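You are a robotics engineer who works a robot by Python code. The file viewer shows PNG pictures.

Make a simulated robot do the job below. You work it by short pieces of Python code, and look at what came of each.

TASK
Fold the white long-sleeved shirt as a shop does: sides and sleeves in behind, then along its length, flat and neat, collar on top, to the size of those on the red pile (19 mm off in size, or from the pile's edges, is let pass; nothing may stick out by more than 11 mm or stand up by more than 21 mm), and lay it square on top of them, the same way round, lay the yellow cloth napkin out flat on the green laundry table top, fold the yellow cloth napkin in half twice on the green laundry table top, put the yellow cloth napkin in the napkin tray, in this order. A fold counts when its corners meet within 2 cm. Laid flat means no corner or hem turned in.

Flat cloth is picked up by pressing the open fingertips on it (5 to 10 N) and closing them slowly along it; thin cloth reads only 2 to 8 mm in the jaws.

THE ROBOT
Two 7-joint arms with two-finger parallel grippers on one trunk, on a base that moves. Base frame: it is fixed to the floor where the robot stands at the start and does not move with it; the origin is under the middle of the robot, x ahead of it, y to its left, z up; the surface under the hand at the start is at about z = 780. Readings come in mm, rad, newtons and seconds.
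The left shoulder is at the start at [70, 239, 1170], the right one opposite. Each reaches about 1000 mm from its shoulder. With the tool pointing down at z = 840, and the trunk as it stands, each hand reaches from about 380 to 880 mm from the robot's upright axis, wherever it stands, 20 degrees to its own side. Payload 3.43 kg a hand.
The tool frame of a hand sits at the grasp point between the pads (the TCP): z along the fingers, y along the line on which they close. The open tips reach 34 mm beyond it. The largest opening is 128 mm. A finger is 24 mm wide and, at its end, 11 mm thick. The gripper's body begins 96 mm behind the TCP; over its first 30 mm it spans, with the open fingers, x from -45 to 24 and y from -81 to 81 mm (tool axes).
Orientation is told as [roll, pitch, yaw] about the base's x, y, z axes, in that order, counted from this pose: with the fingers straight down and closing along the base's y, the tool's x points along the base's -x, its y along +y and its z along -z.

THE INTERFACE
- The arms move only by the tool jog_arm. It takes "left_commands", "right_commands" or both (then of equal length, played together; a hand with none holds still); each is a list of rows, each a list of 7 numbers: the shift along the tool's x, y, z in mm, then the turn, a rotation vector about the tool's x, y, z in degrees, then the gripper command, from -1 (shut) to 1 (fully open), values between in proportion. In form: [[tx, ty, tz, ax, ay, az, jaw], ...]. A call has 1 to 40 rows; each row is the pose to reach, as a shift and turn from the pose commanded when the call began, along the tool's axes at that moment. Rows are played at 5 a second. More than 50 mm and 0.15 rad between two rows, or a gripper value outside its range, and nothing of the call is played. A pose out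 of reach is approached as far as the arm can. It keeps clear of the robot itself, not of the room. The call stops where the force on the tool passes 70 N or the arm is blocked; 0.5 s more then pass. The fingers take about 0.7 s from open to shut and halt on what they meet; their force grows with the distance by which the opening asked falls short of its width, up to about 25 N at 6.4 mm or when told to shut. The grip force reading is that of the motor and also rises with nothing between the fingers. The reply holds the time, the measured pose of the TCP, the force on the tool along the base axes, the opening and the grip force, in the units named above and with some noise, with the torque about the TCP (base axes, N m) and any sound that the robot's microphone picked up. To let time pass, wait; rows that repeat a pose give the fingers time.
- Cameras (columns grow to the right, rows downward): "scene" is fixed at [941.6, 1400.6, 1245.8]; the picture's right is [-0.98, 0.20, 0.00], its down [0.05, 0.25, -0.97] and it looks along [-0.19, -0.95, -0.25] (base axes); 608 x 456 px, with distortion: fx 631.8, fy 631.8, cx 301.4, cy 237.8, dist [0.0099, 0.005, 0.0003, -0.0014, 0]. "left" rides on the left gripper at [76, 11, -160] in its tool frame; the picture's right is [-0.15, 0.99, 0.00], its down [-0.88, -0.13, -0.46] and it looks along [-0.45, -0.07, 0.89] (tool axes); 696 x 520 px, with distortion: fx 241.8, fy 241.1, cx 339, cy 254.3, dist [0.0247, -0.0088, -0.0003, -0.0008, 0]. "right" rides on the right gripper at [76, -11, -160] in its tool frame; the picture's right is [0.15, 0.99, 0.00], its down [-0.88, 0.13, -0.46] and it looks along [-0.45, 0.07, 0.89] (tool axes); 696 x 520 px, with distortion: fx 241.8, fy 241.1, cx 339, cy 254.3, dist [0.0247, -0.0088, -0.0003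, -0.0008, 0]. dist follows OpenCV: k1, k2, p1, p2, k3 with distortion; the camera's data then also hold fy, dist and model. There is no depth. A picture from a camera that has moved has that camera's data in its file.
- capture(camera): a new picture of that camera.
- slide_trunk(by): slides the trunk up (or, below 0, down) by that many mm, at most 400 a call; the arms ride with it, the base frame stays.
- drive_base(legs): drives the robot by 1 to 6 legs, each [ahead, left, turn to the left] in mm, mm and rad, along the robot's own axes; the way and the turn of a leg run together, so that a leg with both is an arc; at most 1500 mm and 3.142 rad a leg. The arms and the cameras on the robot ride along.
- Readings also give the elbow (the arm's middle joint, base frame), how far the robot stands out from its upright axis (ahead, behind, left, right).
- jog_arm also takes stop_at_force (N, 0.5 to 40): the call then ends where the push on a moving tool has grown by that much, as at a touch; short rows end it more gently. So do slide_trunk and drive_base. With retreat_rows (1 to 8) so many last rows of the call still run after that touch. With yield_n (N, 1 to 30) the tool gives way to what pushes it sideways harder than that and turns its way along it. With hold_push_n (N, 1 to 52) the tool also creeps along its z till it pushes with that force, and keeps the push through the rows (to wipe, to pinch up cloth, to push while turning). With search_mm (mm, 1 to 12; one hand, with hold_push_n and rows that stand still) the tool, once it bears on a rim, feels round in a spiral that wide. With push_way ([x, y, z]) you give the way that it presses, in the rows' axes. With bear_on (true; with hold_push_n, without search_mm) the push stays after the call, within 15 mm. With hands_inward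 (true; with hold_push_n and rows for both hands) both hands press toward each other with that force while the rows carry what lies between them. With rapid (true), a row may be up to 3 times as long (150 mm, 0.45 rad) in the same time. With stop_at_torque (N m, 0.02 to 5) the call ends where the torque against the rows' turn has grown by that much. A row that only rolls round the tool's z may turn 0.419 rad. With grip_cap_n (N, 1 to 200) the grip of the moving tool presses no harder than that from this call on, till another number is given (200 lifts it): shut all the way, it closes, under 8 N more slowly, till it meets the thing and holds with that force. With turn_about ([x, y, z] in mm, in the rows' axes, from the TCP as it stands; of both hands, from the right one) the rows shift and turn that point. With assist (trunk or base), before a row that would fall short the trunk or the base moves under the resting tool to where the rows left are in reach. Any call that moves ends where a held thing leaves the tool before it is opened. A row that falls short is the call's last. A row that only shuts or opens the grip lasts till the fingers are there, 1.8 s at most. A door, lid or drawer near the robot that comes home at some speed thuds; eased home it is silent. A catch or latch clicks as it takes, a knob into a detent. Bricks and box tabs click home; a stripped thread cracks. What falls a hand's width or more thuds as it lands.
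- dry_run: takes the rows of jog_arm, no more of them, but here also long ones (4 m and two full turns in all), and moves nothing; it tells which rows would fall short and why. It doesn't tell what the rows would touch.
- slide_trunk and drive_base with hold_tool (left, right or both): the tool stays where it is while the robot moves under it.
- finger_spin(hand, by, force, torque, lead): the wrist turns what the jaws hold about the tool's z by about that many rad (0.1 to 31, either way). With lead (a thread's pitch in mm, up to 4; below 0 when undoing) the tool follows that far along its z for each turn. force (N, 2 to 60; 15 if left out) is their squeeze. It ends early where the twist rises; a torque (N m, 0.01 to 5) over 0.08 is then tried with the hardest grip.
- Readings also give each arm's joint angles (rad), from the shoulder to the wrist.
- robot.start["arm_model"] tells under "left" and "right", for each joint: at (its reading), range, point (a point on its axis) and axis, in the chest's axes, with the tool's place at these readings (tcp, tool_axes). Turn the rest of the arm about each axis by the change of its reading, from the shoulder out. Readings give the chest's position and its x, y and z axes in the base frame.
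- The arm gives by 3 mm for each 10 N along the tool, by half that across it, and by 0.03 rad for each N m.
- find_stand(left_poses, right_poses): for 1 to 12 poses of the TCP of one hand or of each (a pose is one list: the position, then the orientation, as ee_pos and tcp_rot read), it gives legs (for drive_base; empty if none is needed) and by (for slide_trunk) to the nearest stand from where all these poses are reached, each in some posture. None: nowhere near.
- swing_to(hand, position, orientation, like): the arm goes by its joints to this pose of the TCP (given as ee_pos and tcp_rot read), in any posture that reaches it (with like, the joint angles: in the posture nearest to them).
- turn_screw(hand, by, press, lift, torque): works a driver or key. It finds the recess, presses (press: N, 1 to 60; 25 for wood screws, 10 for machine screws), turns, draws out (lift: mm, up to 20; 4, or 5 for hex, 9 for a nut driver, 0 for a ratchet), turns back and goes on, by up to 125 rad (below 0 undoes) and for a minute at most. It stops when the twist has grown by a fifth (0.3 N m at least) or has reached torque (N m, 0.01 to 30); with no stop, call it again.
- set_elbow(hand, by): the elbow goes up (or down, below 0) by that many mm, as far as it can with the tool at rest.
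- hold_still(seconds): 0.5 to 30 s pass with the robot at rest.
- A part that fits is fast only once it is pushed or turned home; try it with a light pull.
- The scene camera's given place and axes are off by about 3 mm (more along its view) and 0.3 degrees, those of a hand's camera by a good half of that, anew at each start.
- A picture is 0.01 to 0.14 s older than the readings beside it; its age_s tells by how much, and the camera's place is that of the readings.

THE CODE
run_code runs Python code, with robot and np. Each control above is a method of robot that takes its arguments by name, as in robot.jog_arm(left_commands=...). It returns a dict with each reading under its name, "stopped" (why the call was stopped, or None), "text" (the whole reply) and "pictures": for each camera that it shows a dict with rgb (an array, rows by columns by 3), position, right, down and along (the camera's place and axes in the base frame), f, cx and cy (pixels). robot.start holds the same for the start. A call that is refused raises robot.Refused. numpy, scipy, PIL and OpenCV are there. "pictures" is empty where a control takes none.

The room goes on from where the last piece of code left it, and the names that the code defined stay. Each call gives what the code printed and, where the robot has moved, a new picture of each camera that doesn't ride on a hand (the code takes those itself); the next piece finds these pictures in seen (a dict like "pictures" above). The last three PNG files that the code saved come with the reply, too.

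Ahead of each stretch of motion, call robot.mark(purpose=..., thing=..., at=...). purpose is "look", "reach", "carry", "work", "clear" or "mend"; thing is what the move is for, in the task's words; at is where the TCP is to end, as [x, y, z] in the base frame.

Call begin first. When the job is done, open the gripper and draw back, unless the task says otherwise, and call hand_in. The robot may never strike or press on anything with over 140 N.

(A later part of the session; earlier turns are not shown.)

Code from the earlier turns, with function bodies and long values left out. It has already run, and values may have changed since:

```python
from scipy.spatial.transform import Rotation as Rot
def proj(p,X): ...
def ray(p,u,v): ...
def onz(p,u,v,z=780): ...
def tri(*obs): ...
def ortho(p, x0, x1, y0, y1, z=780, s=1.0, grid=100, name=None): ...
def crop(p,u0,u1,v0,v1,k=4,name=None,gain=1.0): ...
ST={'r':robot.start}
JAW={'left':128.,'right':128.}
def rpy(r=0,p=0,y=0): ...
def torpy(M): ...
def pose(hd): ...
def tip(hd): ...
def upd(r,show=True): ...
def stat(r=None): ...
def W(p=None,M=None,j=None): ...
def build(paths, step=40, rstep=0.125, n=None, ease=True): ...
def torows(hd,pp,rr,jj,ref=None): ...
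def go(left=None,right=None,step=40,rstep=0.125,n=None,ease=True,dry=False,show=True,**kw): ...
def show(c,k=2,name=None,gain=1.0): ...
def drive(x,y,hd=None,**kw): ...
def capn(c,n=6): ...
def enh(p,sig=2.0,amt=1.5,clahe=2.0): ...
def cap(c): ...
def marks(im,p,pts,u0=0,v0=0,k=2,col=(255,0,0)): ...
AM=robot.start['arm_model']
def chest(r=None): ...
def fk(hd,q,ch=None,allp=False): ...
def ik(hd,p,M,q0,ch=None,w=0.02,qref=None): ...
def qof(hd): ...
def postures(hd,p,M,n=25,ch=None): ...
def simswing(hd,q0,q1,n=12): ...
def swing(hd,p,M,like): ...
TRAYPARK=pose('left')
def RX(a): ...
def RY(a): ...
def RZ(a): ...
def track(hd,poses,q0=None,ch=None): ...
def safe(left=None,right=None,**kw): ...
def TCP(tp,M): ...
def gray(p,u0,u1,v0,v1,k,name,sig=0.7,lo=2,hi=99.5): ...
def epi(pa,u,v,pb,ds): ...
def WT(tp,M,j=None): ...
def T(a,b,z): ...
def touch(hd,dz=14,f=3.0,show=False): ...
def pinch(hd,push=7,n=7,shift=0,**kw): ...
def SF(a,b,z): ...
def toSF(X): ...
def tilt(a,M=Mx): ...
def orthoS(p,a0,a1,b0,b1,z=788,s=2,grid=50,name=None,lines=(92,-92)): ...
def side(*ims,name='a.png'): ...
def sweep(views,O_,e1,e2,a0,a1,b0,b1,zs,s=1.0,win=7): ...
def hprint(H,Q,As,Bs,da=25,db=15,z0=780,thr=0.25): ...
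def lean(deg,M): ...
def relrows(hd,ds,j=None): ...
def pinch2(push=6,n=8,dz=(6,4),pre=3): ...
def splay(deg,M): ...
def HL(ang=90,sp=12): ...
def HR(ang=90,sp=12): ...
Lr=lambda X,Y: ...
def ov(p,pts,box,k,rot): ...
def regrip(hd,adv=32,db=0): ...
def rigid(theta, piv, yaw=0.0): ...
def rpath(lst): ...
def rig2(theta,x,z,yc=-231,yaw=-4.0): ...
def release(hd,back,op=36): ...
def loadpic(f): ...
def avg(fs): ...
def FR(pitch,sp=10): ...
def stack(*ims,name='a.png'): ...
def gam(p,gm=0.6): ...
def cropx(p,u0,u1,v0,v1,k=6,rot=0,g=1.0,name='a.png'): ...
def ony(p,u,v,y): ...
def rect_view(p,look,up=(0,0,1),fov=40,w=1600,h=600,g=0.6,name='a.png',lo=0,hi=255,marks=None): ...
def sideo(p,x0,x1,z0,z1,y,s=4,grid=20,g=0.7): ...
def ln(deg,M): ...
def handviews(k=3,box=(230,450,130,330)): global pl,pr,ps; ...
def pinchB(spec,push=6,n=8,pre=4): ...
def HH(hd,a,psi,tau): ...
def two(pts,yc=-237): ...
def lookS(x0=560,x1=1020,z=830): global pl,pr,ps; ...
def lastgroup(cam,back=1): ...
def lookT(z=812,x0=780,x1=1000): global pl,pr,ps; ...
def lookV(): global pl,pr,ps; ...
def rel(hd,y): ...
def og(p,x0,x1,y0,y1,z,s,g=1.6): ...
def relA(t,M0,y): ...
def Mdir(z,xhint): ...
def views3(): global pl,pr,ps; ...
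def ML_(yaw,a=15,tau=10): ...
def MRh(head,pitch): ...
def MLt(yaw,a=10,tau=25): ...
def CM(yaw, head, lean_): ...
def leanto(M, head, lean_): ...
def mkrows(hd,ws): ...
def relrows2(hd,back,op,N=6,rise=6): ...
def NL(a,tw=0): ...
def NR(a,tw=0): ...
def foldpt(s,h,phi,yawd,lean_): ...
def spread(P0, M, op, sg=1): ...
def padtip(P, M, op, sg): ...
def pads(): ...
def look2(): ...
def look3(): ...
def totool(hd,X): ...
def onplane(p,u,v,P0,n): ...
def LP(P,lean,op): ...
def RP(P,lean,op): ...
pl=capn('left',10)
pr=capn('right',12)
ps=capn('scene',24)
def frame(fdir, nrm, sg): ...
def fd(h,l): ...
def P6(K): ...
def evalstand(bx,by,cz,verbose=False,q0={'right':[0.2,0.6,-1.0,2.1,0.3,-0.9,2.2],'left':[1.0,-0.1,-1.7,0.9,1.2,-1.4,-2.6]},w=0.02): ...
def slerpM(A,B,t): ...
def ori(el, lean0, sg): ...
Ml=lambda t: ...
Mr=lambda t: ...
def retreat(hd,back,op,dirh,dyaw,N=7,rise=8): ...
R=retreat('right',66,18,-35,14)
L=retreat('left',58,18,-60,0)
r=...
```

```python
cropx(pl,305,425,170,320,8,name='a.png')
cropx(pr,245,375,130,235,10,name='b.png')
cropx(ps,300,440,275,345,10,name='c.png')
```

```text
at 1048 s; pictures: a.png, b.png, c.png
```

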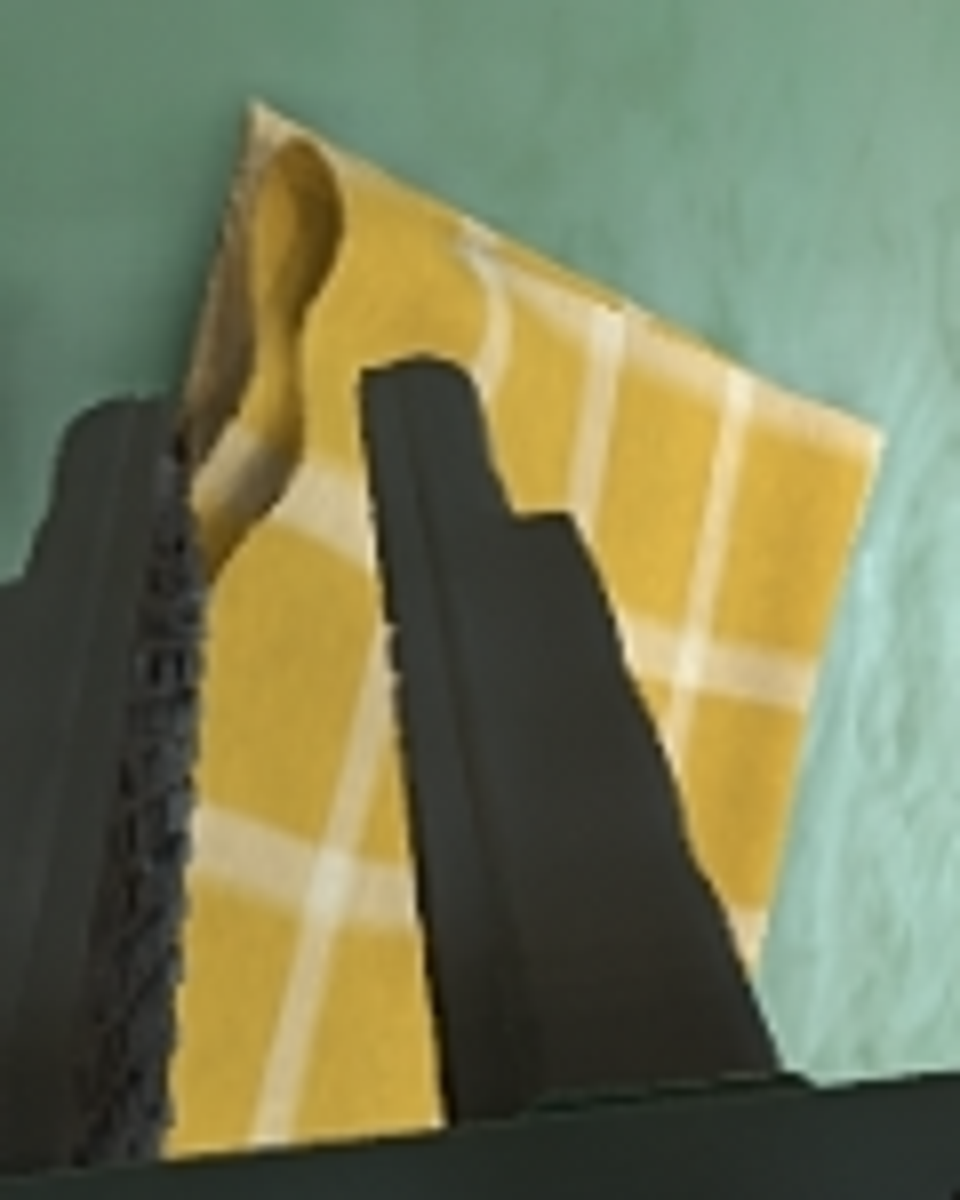

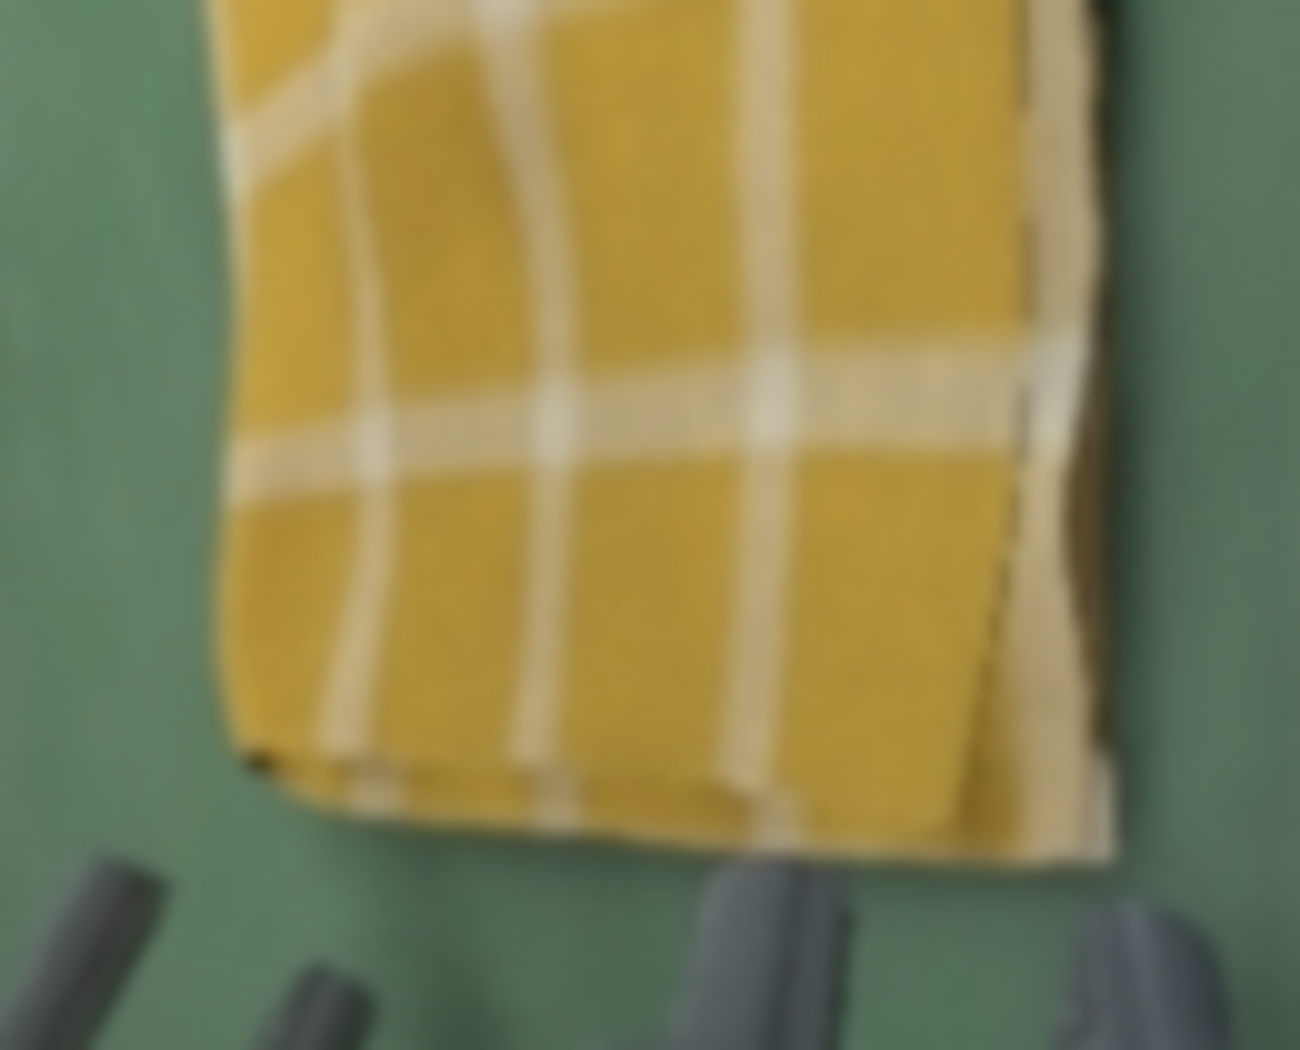

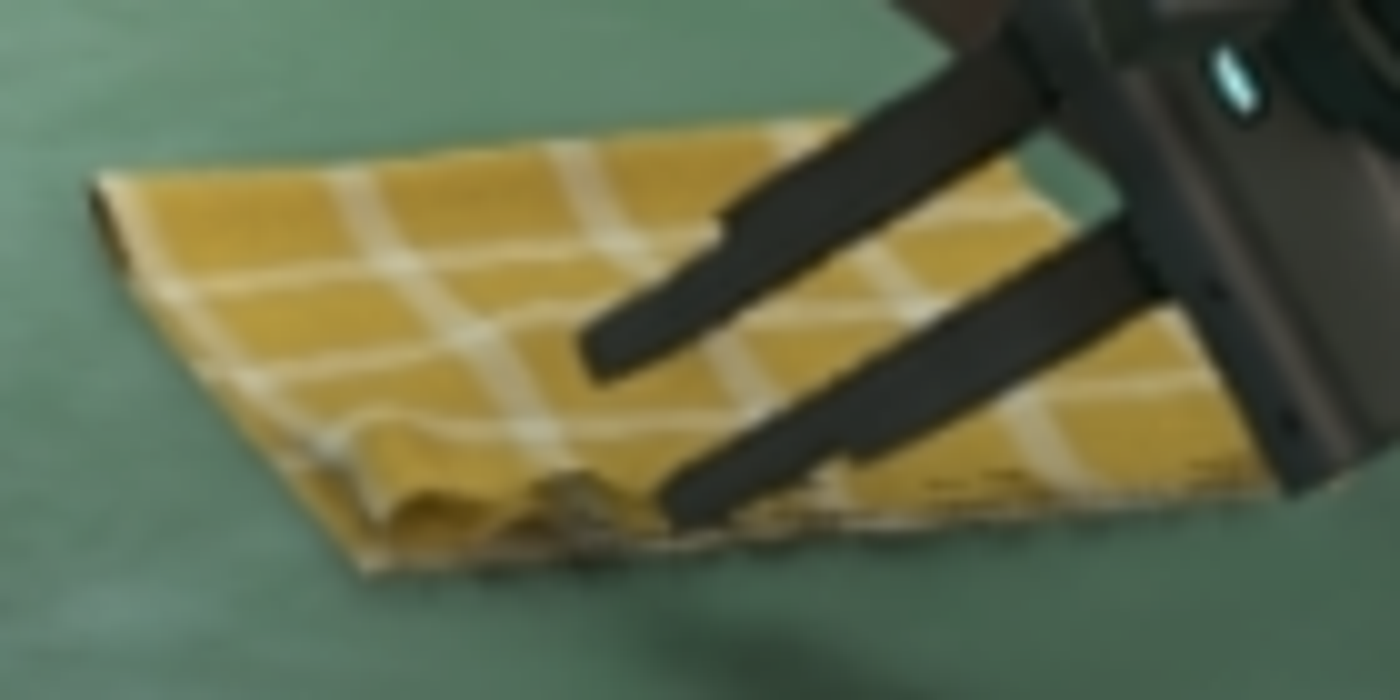

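```python
print('lower far',tri((pl,336.7,182.5),(ps,336.7,332.3)),onz(pl,336.7,182.5,782))
print('upper far',tri((pl,342.3,187.5),(ps,338.5,327.5)),[onz(pl,342.3,187.5,z) for z in (785,789)])
print('wave top',tri((pl,347.8,197),(ps,341.5,323.8)))
print('wave 2',tri((pl,342.5,226),(ps,357.5,322.5)))
for nm,uv,z in [('top',(340,213),788),('2nd',(353,215),786),('3rd',(356,215.5),784)]:
    print(nm,[onz(pr,*uv,zz) for zz in (z-2,z,z+2)])
I=og(pr,430,700,130,400,787,4,1.2); I.save('a.png') if hasattr(I,'save') else None
I=og(pl,430,700,130,400,787,4,1.2); I.save('b.png') if hasattr(I,'save') else None
```

```text
lower far (array([660.5, 363. , 786.9]), [array([ 0.8, -0.3]), array([0.3, 0.4])]) [662.  358.8 782. ]
upper far (array([656.4, 361.2, 794.6]), [array([ 1.4, -0.5]), array([0.5, 0.7])]) [array([659.5, 352.1, 785. ]), array([657.7, 356.7, 789. ])]
wave top (array([649.3, 354.9, 798.9]), [array([ 1.3, -0.4]), array([0.4, 0.6])])
wave 2 (array([619.6, 355.2, 800.3]), [array([ 0.1, -0. ]), array([0. , 0.1])])
top [array([482. , 349.2, 786. ]), array([479.5, 348.8, 788. ]), array([477. , 348.5, 790. ])]
2nd [array([464.4, 349.6, 784. ]), array([462.2, 349.3, 786. ]), array([459.9, 348.9, 788. ])]
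3rd [array([462.4, 350. , 782. ]), array([460.1, 349.7, 784. ]), array([457.9, 349.3, 786. ])]
at 1048 s; pictures: a.png, b.png
```

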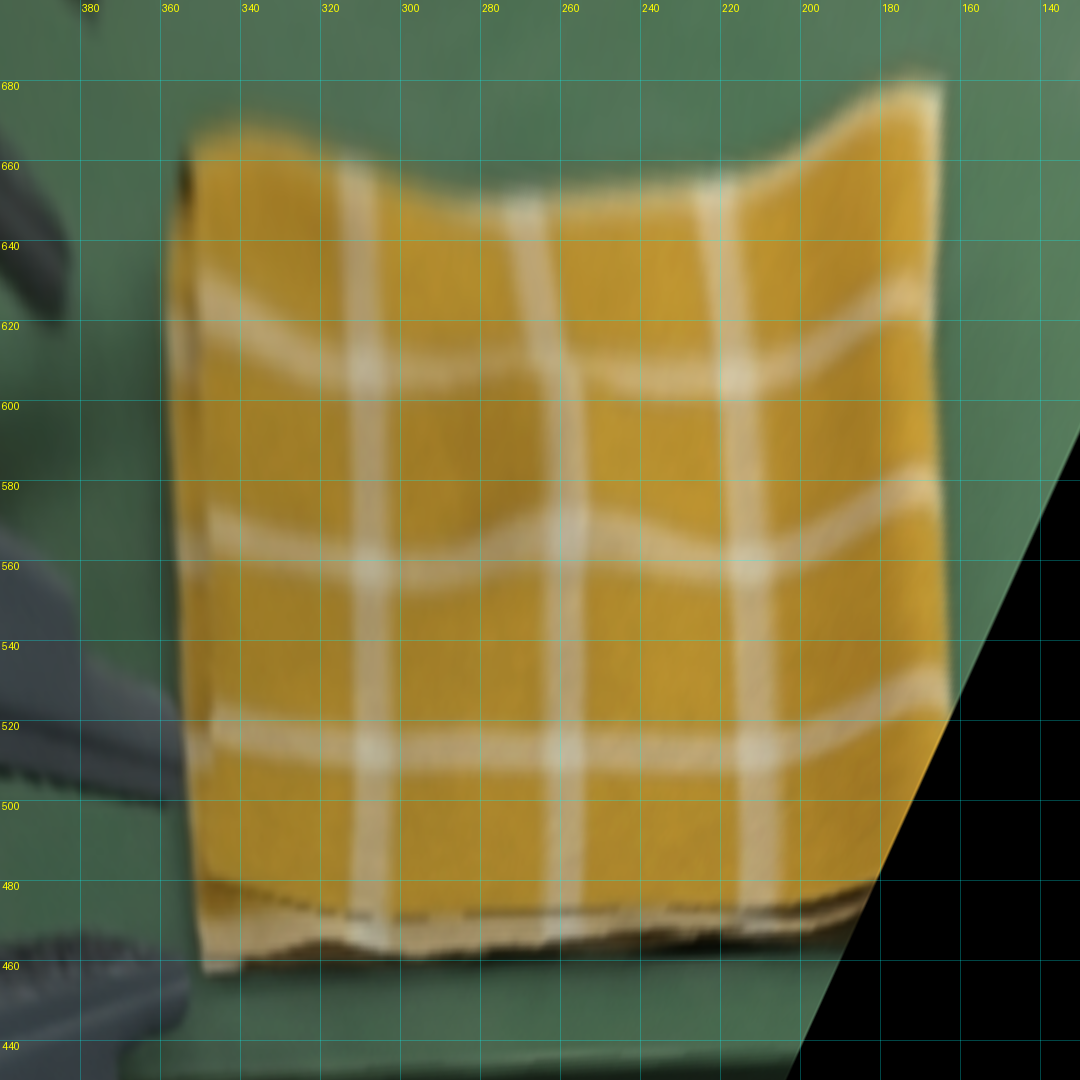

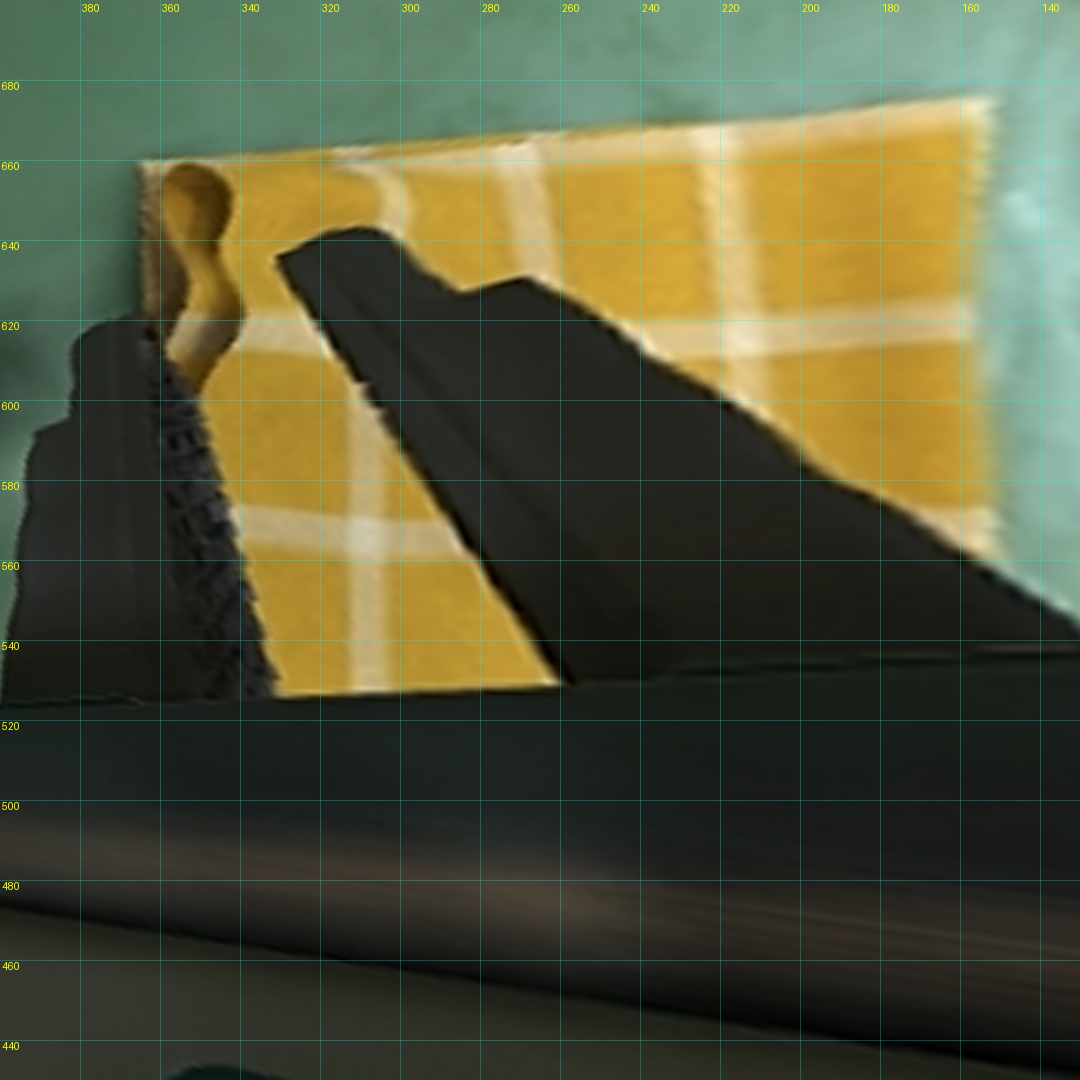

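```python
FLm=lambda h,l: frame(fd(h,l),[0,0,-1],-1); FRm=lambda h,l: frame(fd(h,l),[0,0,-1],1)
def ev(hd,K,bx,by,cz,q0=None,verbose=True,w=0.02):
    ch=(np.array([bx+3,by+3,cz]),np.eye(3)); q=np.array(ST['r'][hd+'_joint angles'] if q0 is None else q0); rg=np.array(AM[hd]['range'])
    for nm,p,M in K:
        q,e=ik(hd,TCP(p,M),M,q,ch,w=w); mg=np.minimum(q-rg[:,0],rg[:,1]-q); P=fk(hd,q,ch,True)[2]
        if verbose: print(hd[0],nm.ljust(8),q.round(2),'err',round(e,1),'mg',mg.min().round(2),'elb',P[3].round(),'wr',P[5].round())
    return q
print(np.array(AM['left']['range']).round(2).tolist(),np.array(AM['right']['range']).round(2).tolist())
KL=[('wave',(640,345,786),FLm(-30,25)),('press',(515,325,786),FLm(-10,25)),('drag',(466,323,786),FLm(-10,25)),('preclamp',(395,325,790),FLm(-5,52)),('clamp',(440,325,780),FLm(-5,52)),('lift',(560,340,990),FLm(-2,45)),('over',(850,355,1000),FLm(-2,45)),('land',(715,335,800),FLm(-2,45))]
KR=[('press',(520,190,786),FRm(10,25)),('drag',(471,188,786),FRm(10,25)),('trayP',TRAYPARK+34*rpy(0,-35,2.3)[:,2] if not isinstance(TRAYPARK,tuple) else None,rpy(0,-35,2.3))] if False else None
tp=lambda p,M: np.array(p,float)+34*M[:,2]
KR=[('press',(520,190,786),FRm(10,25)),('drag',(471,188,786),FRm(10,25)),('trayP',tp((936.7,-67.5,828.3),rpy(0,-35,2.3)),rpy(0,-35,2.3)),('trayM',tp((880,240,829),rpy(0,-35,4)),rpy(0,-35,4)),('trayH',tp((726.9,404.7,829.7),rpy(0,-35,6.3)),rpy(0,-35,6.3)),('preclamp',(400,185,790),FRm(11,52)),('clamp',(447,185,780),FRm(11,52)),('lift',(570,195,990),FRm(14,45)),('over',(865,210,1000),FRm(14,45)),('land',(730,190,800),FRm(14,45))]
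for st in [(61,251,1409),(61,251,1300)]:
    print(st); ev('left',KL,*st); ev('right',KR,*st)
```

```text
[[-1.15, 2.97], [-0.4, 2.57], [-2.57, 2.57], [0.03, 2.51], [-2.86, 2.86], [-2.01, 2.01], [-3.0, 3.0]] [[-1.15, 2.97], [-0.4, 2.57], [-2.57, 2.57], [0.03, 2.51], [-2.86, 2.86], [-2.01, 2.01], [-3.0, 3.0]]
(61, 251, 1409)
l wave     [ 0.6   0.52 -1.23  1.67  0.5  -1.08 -0.97] err 0.0 mg 0.85 elb [ 358.  678. 1096.] wr [ 541.  402. 1031.]
l press    [ 0.38  0.48 -1.25  1.95  0.12 -1.41 -0.45] err 0.0 mg 0.57 elb [ 287.  662. 1047.] wr [ 403.  345. 1031.]
l drag     [ 0.13  0.42 -1.06  2.03 -0.03 -1.46 -0.62] err 0.0 mg 0.48 elb [ 199.  643. 1013.] wr [ 354.  343. 1031.]
l preclamp [-0.25  0.43 -1.09  1.98 -0.9  -1.11 -0.27] err 0.0 mg 0.53 elb [  45.  646. 1018.] wr [183. 344. 956.]
l clamp    [-0.18  0.41 -1.05  1.92 -0.82 -1.07 -0.3 ] err 0.0 mg 0.59 elb [  74.  638. 1009.] wr [228. 344. 946.]
l lift     [ 0.01  0.12 -0.63  2.36 -0.33 -1.63 -1.07] err 0.0 mg 0.15 elb [161. 525. 982.] wr [ 369.  347. 1181.]
l over     [ 0.9   0.4  -1.13  1.58  0.3  -1.26 -0.53] err 0.0 mg 0.75 elb [ 457.  631. 1168.] wr [ 659.  362. 1191.]
l land     [ 0.43  0.33 -1.05  1.55 -0.16 -1.08 -0.45] err 0.0 mg 0.73 elb [ 318.  605. 1040.] wr [524. 342. 991.]
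r press    [ 0.4   0.46 -1.27  1.93  0.13 -1.41 -0.44] err 0.0 mg 0.58 elb [ 295. -148. 1048.] wr [ 408.  170. 1031.]
r drag     [ 0.15  0.42 -1.08  2.02 -0.02 -1.46 -0.61] err 0.0 mg 0.49 elb [ 209. -134. 1014.] wr [ 359.  168. 1031.]
r trayP    [ 0.98  0.15 -0.55  0.17  0.71 -0.51 -0.19] err 11.7 mg 0.14 elb [ 499.  -34. 1195.] wr [ 790.  -71. 1026.]
r trayM    [ 0.94 -0.08 -1.29  0.49  0.5  -0.69  0.83] err 0.0 mg 0.32 elb [ 480.   81. 1169.] wr [ 745.  231. 1022.]
r trayH    [ 0.79 -0.14 -1.41  0.96  0.2  -1.08  1.24] err 0.0 mg 0.26 elb [ 434.  108. 1121.] wr [ 592.  390. 1023.]
r preclamp [-0.21  0.49 -1.12  2.   -0.84 -1.05 -0.3 ] err 0.0 mg 0.52 elb [  63. -161. 1023.] wr [191. 144. 956.]
r clamp    [-0.14  0.46 -1.08  1.94 -0.75 -1.01 -0.34] err 0.0 mg 0.58 elb [  91. -152. 1015.] wr [238. 144. 946.]
r lift     [ 0.19  0.32 -0.81  2.34 -0.09 -1.6  -0.93] err 0.0 mg 0.17 elb [ 233.  -99. 1008.] wr [ 385.  149. 1181.]
r over     [ 0.99  0.36 -1.24  1.49  0.43 -1.08 -0.65] err 0.0 mg 0.76 elb [ 480. -109. 1193.] wr [ 680.  164. 1191.]
r land     [ 0.48  0.37 -1.08  1.52 -0.01 -0.91 -0.63] err 0.0 mg 0.77 elb [ 334. -113. 1053.] wr [545. 144. 991.]
(61, 251, 1300)
l wave     [ 0.85  0.61 -1.39  1.91  0.64 -1.21 -0.77] err 0.0 mg 0.6 elb [ 413.  713. 1064.] wr [ 541.  402. 1031.]
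l press    [ 0.88  0.53 -1.68  2.21  0.39 -1.56 -0.03] err 0.0 mg 0.31 elb [ 425.  681. 1052.] wr [ 403.  345. 1031.]
l drag     [ 0.82  0.52 -1.72  2.3   0.3  -1.66  0.03] err 0.0 mg 0.21 elb [ 411.  676. 1033.] wr [ 354.  343. 1031.]
l preclamp [-0.35  0.39 -0.99  2.31 -0.82 -1.25 -0.6 ] err 0.0 mg 0.21 elb [ 10. 631. 912.] wr [183. 344. 956.]
l clamp    [-0.27  0.37 -0.93  2.25 -0.72 -1.22 -0.64] err 0.0 mg 0.26 elb [ 41. 622. 901.] wr [228. 344. 946.]
l lift     [ 0.21 -0.04 -0.59  2.51 -0.35 -2.01 -1.25] err 5.7 mg 0.0 elb [246. 458. 889.] wr [ 374.  343. 1180.]
l over     [ 1.19  0.47 -1.32  1.71  0.53 -1.35 -0.39] err 0.0 mg 0.65 elb [ 502.  660. 1164.] wr [ 659.  362. 1191.]
l land     [ 0.52  0.39 -1.04  1.83 -0.03 -1.34 -0.51] err 0.0 mg 0.66 elb [348. 628. 957.] wr [524. 342. 991.]
r press    [ 0.9   0.51 -1.69  2.19  0.4  -1.55 -0.02] err 0.0 mg 0.33 elb [ 433. -166. 1055.] wr [ 408.  170. 1031.]
r drag     [ 0.84  0.5  -1.73  2.29  0.32 -1.65  0.04] err 0.0 mg 0.23 elb [ 418. -165. 1036.] wr [ 359.  168. 1031.]
r trayP    [ 0.99  0.41 -0.99  0.79  0.8  -0.82  0.31] err 0.0 mg 0.75 elb [ 477. -134. 1094.] wr [ 801.  -73. 1022.]
r trayM    [ 1.03  0.1  -1.31  0.97  0.53 -1.02  0.94] err 0.0 mg 0.5 elb [ 504.    3. 1088.] wr [ 745.  231. 1022.]
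r trayH    [ 0.97 -0.06 -1.48  1.27  0.37 -1.32  1.3 ] err 0.0 mg 0.34 elb [ 483.   72. 1062.] wr [ 592.  390. 1023.]
r preclamp [-0.3   0.46 -1.02  2.33 -0.73 -1.21 -0.63] err 0.0 mg 0.19 elb [  32. -151.  916.] wr [191. 144. 956.]
r clamp    [-0.22  0.43 -0.95  2.26 -0.62 -1.18 -0.67] err 0.0 mg 0.25 elb [  63. -142.  906.] wr [238. 144. 946.]
r lift     [ 1.41  0.49 -1.87  2.51  0.42 -1.67  0.25] err 0.0 mg 0.0 elb [ 517. -159. 1227.] wr [ 385.  149. 1181.]
r over     [ 1.24  0.42 -1.37  1.61  0.63 -1.18 -0.55] err 0.0 mg 0.82 elb [ 515. -131. 1176.] wr [ 680.  164. 1191.]
r land     [ 0.61  0.45 -1.12  1.79  0.12 -1.16 -0.61] err 0.0 mg 0.72 elb [ 372. -147.  983.] wr [545. 144. 991.]
at 1048 s; pictures: none, as the robot has not moved
```

```python
robot.mark(purpose='reach',thing='yellow cloth napkin',at=TCP((634,346,822),FLm(0,3)).round().tolist())
r=safe(left=[WT((620,370,845),FLm(-40,28),19),WT((634,346,822),FLm(0,3),19)],
       right=[WT((470,300,860),FRm(0,40),8),WT((518,195,822),FRm(8,22),0)],step=35)
print(tip('left'),tip('right'))
views3()
```

```text
dry 12 every row is in reach
t 1051.5 stopped: None base [61.4, 251.2, 0.01] chestz 1409.8
  left [630.1, 345.1, 855.2] [2.6, -0.1, -90.1] F [-0.5, -0.2, -0.4] open 18.5 gf 0.1 elb [441.4, 628.3, 1146.2]
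  right [504.4, 195.2, 852.0] [-21.9, -0.2, 98.1] F [0.7, -0.3, 0.1] open 0.1 gf 20.0 elb [318.4, -143.7, 1058.0]
  > left joints allow a turn about the tool's z of: [2.793, -4.189]
  > right joints allow a turn about the tool's z of: [2.793, -3.84]
[631.7 345.1 821.2] [517.  197.1 820.5]
at 1051 s; pictures: scene, a.png, b.png
```

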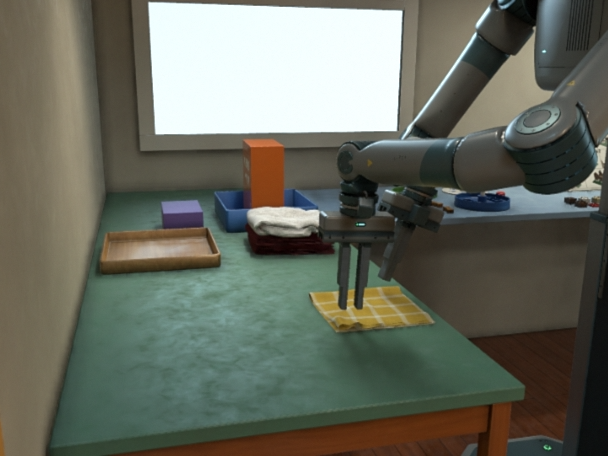

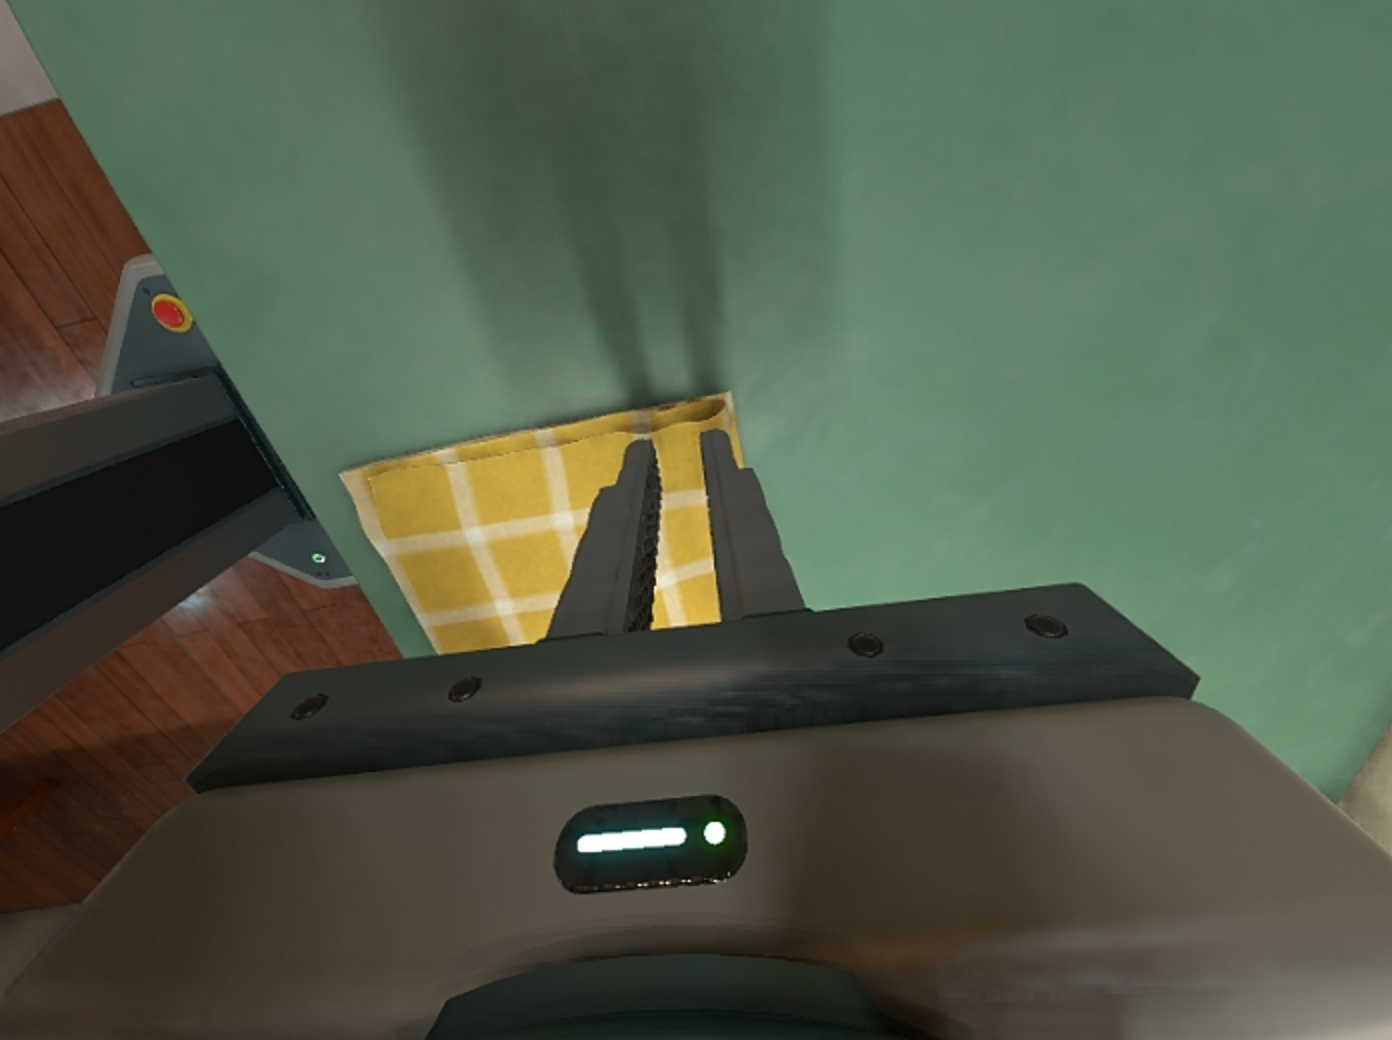

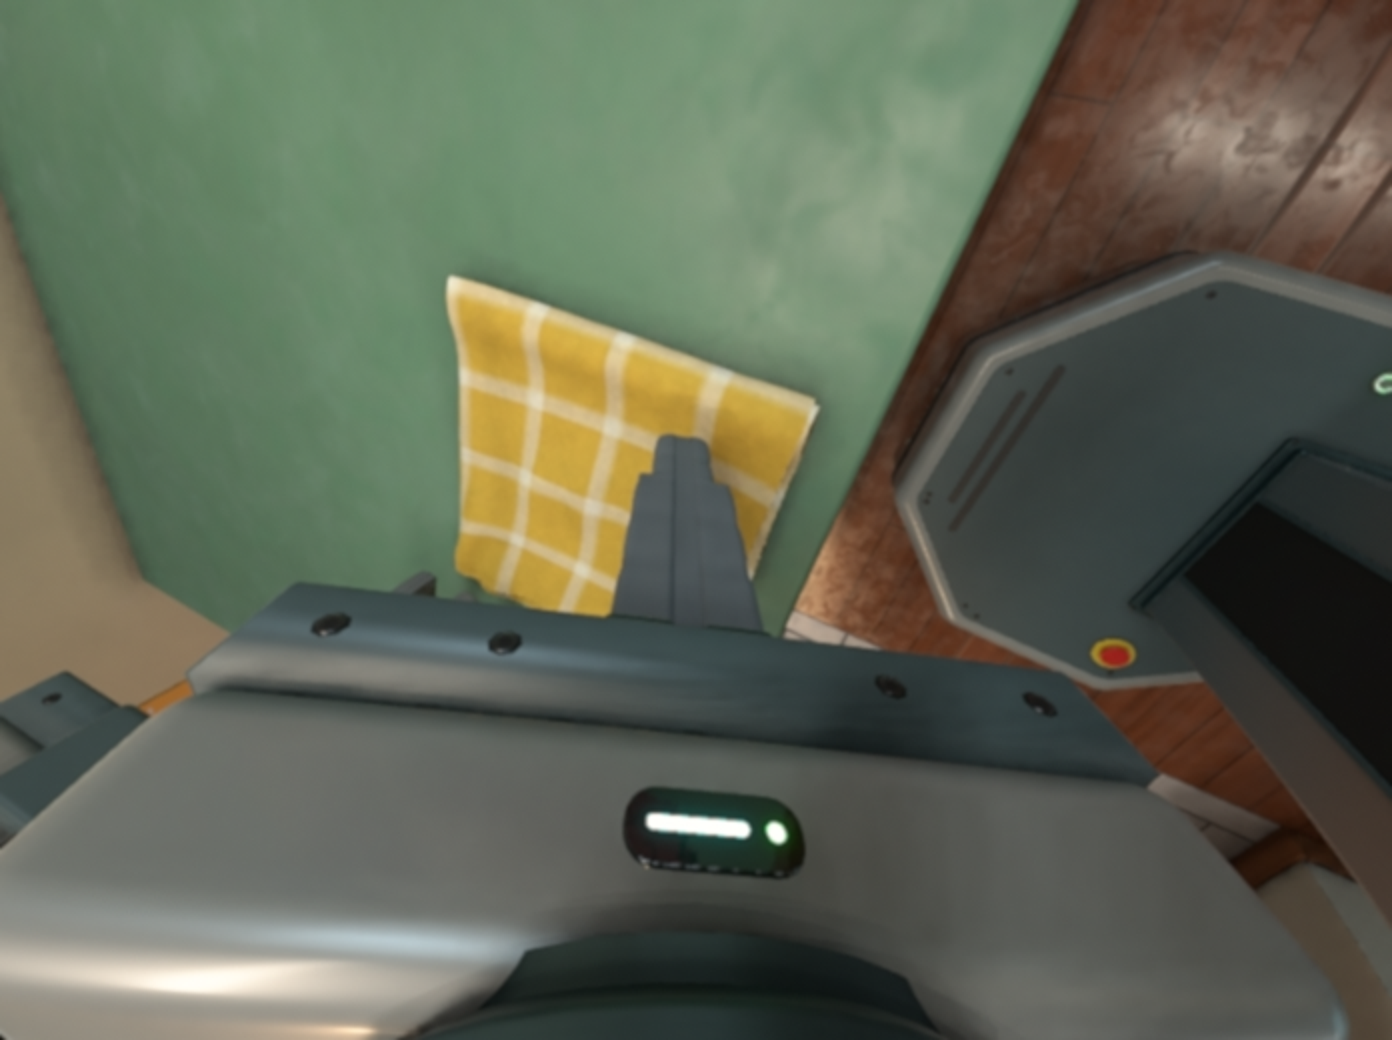

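```python
pl8=capn('left',12)
cropx(pl8,160,240,205,285,14,g=1.4,name='a.png')
cropx(pl8,295,375,180,235,14,g=1.4,name='b.png')
cropx(ps,385,445,300,340,20,g=1.0,name='c.png')
PR_OLD=None
```

```text
at 1051 s; pictures: a.png, b.png, c.png
```

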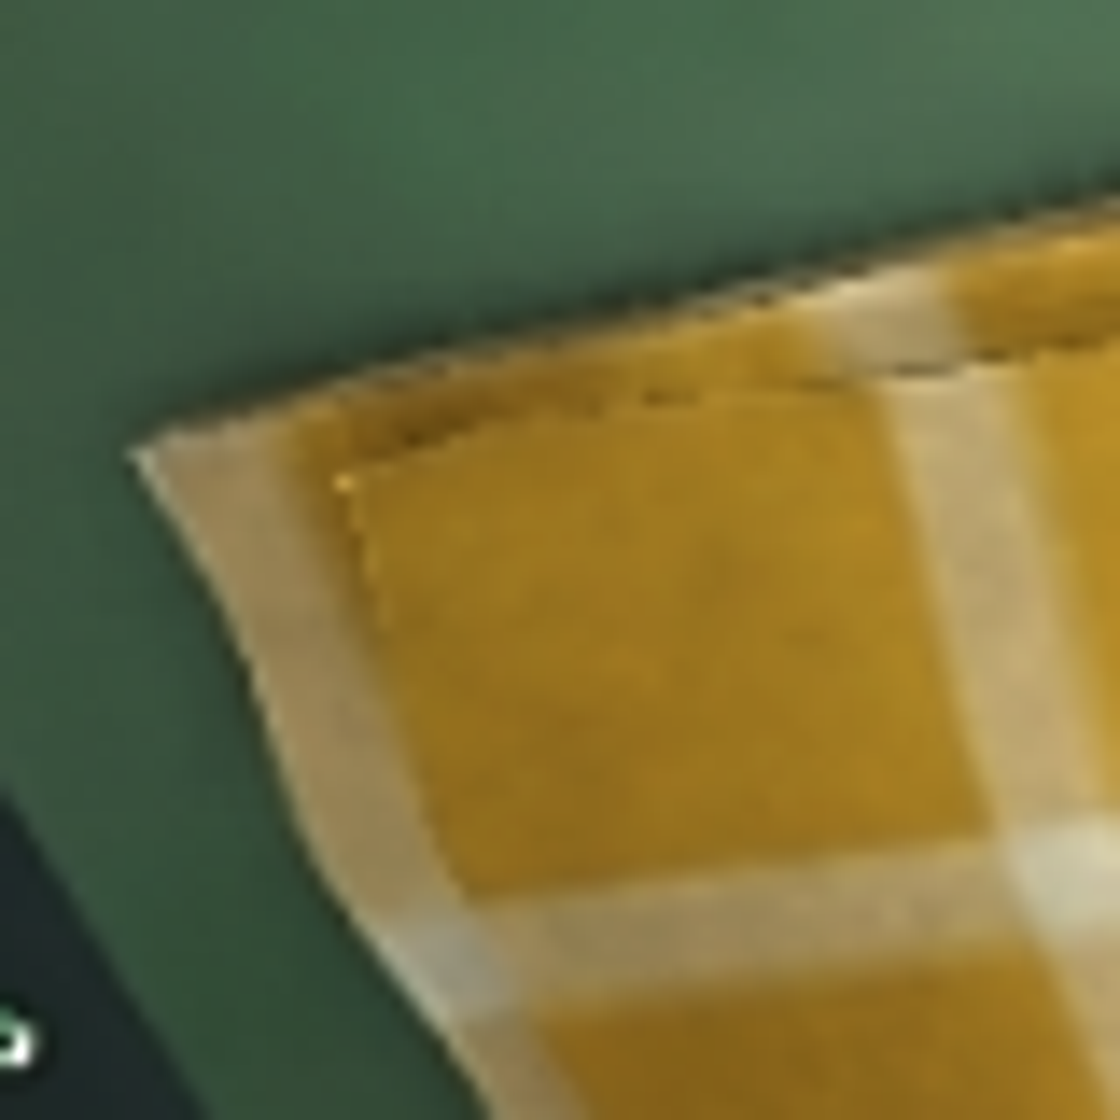

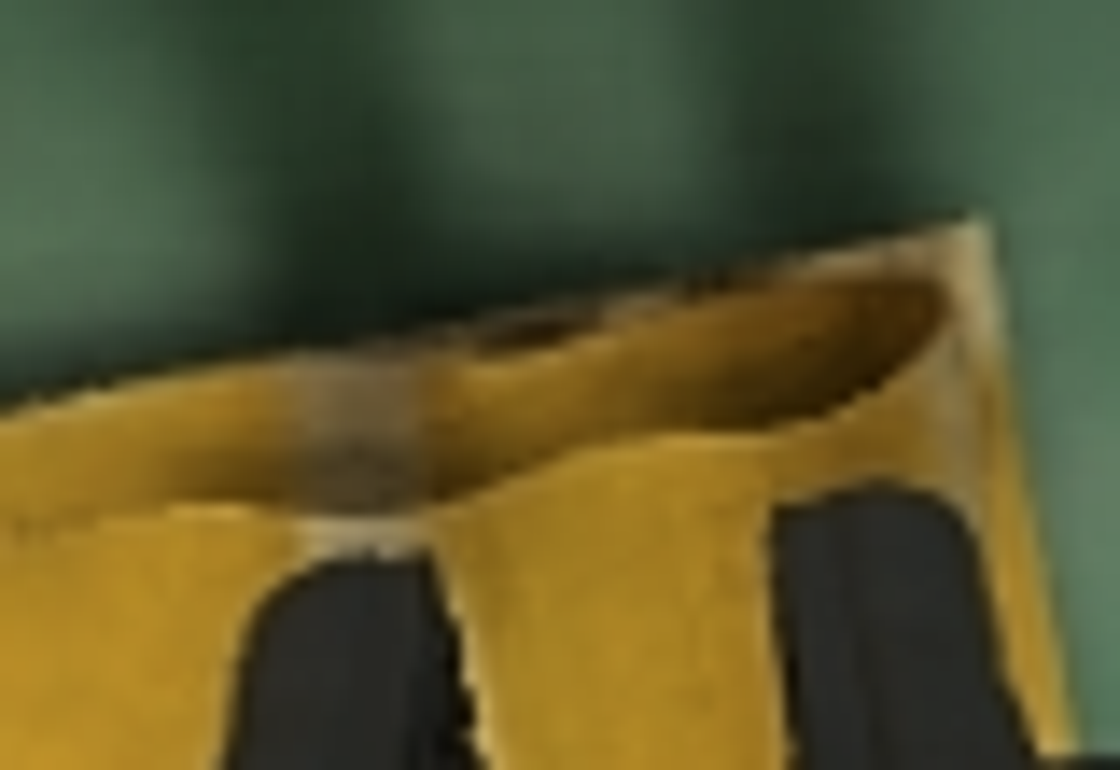

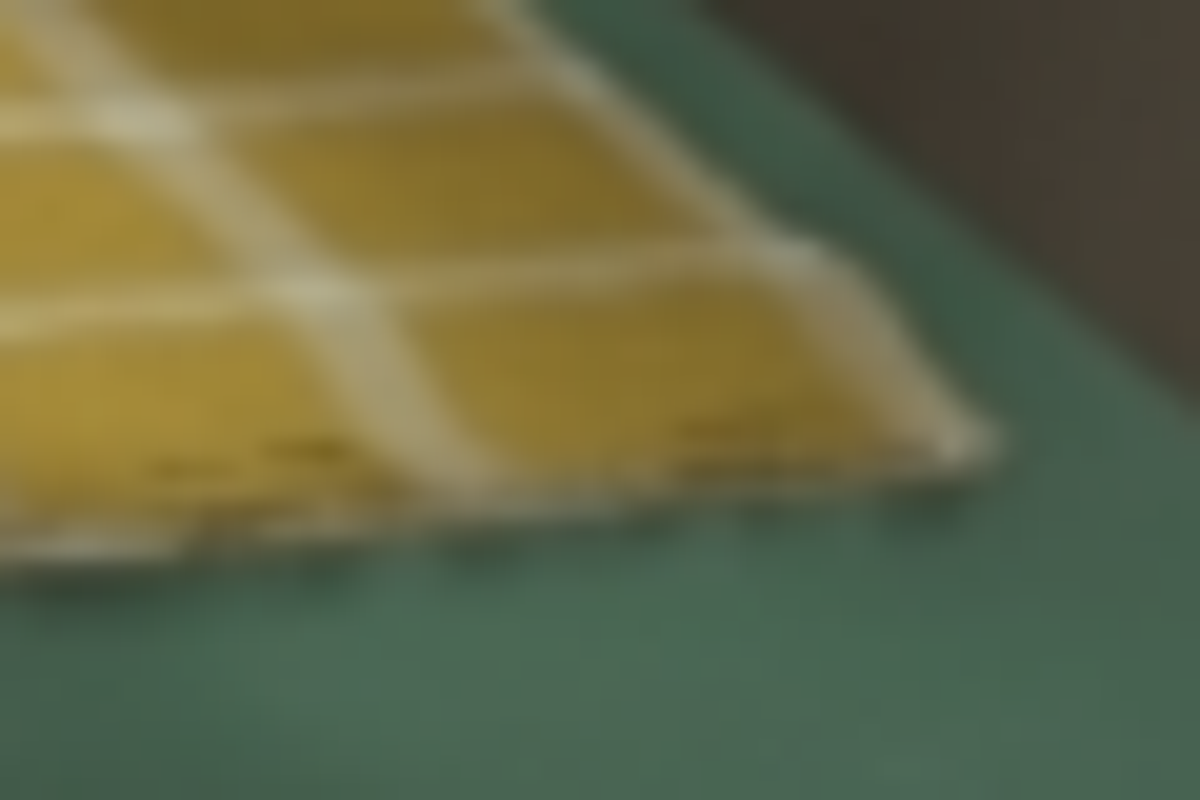

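```python
for nm,uv in [('top',(183.8,238.8)),('2nd',(171.5,236.0)),('3rd',(168.8,236.7))]:
    print(nm,[onz(pl8,*uv,z) for z in (782,784,786,788,790,792)])
I=og(pl8,440,540,260,380,786,8,1.3); I.save('a.png')
I=og(pr,440,700,140,380,788,4,1.3); I.save('b.png')
```

```text
top [array([475.2, 347.5, 782. ]), array([476.6, 348.2, 784. ]), array([477.9, 348.8, 786. ]), array([479.3, 349.4, 788. ]), array([480.7, 350.1, 790. ]), array([482. , 350.7, 792. ])]
2nd [array([464.9, 352.4, 782. ]), array([466.4, 353. , 784. ]), array([467.8, 353.6, 786. ]), array([469.2, 354.1, 788. ]), array([470.7, 354.7, 790. ]), array([472.1, 355.3, 792. ])]
3rd [array([462. , 352.1, 782. ]), array([463.5, 352.7, 784. ]), array([465. , 353.3, 786. ]), array([466.4, 353.9, 788. ]), array([467.9, 354.5, 790. ]), array([469.4, 355. , 792. ])]
at 1051 s; pictures: a.png, b.png
```

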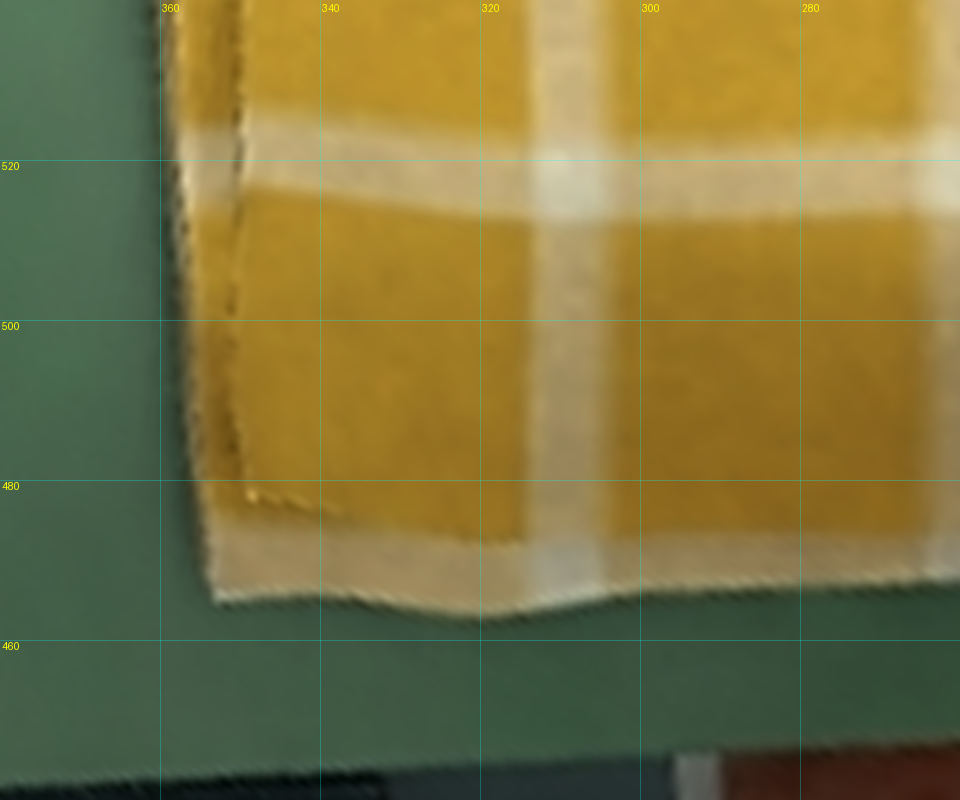

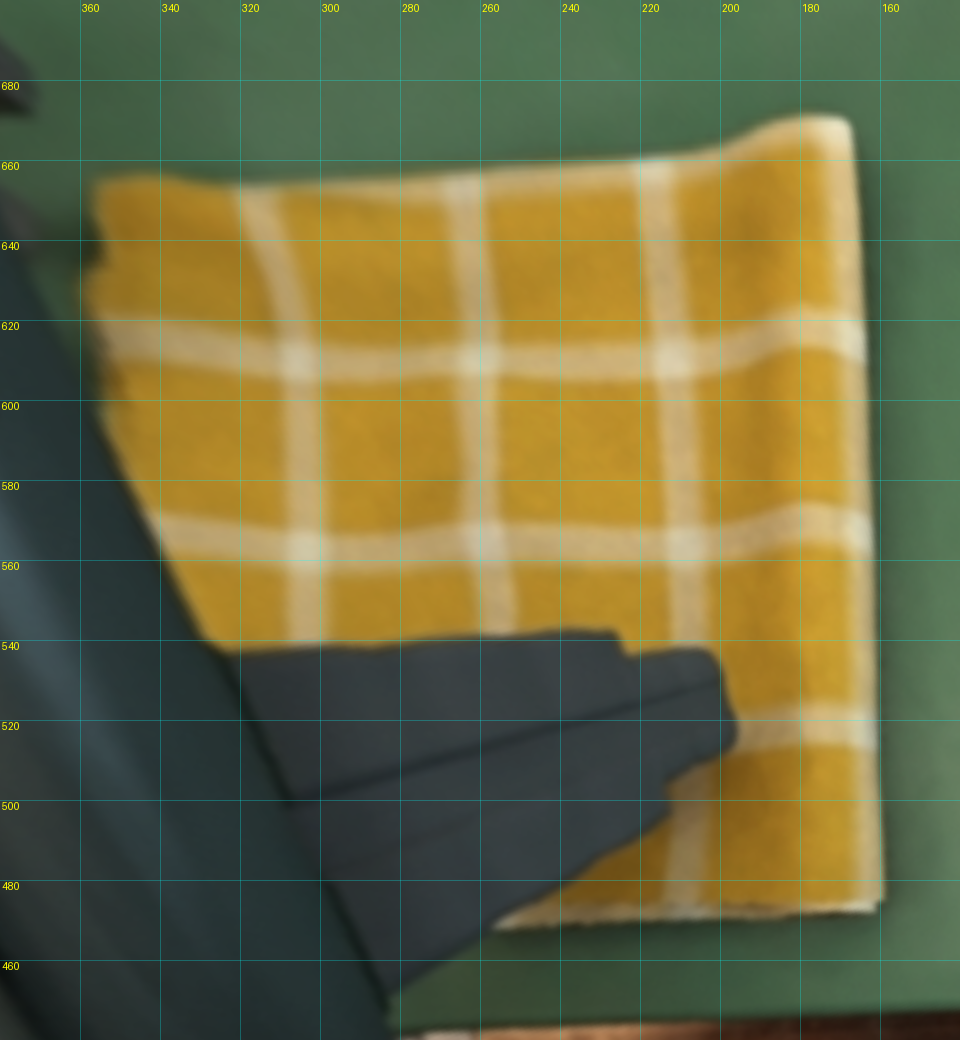

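```python
robot.mark(purpose='work',thing='yellow cloth napkin',at=TCP((648,345,787),FLm(2.5,2)).round().tolist())
r=safe(left=[WT((644,345,815),FLm(2.5,2),6),WT((648.5,345,800),FLm(2.5,2),0)],
       right=[WT((510,280,830),FRm(8,24),0),WT((503,337,802),FRm(4,25),0)],step=30)
print(tip('left'),tip('right'))
views3()
```

```text
dry 6 every row is in reach
t 1053.2 stopped: None base [61.4, 251.2, 0.01] chestz 1410.1
  left [648.4, 343.8, 834.2] [2.2, 0.1, -87.5] F [0.3, -0.1, -0.5] open 0.0 gf 18.9 elb [443.2, 613.8, 1141.6]
  right [489.5, 337.8, 831.3] [-25.3, -0.1, 93.6] F [-0.2, 0.5, 0.0] open 0.1 gf 19.6 elb [322.9, 2.3, 1023.6]
  > left joints allow a turn about the tool's z of: [2.618, -4.014]
  > right joints allow a turn about the tool's z of: [1.745, -3.84]
[649.7 343.9 800.2] [504.  338.7 800.6]
at 1053 s; pictures: scene, a.png, b.png
```

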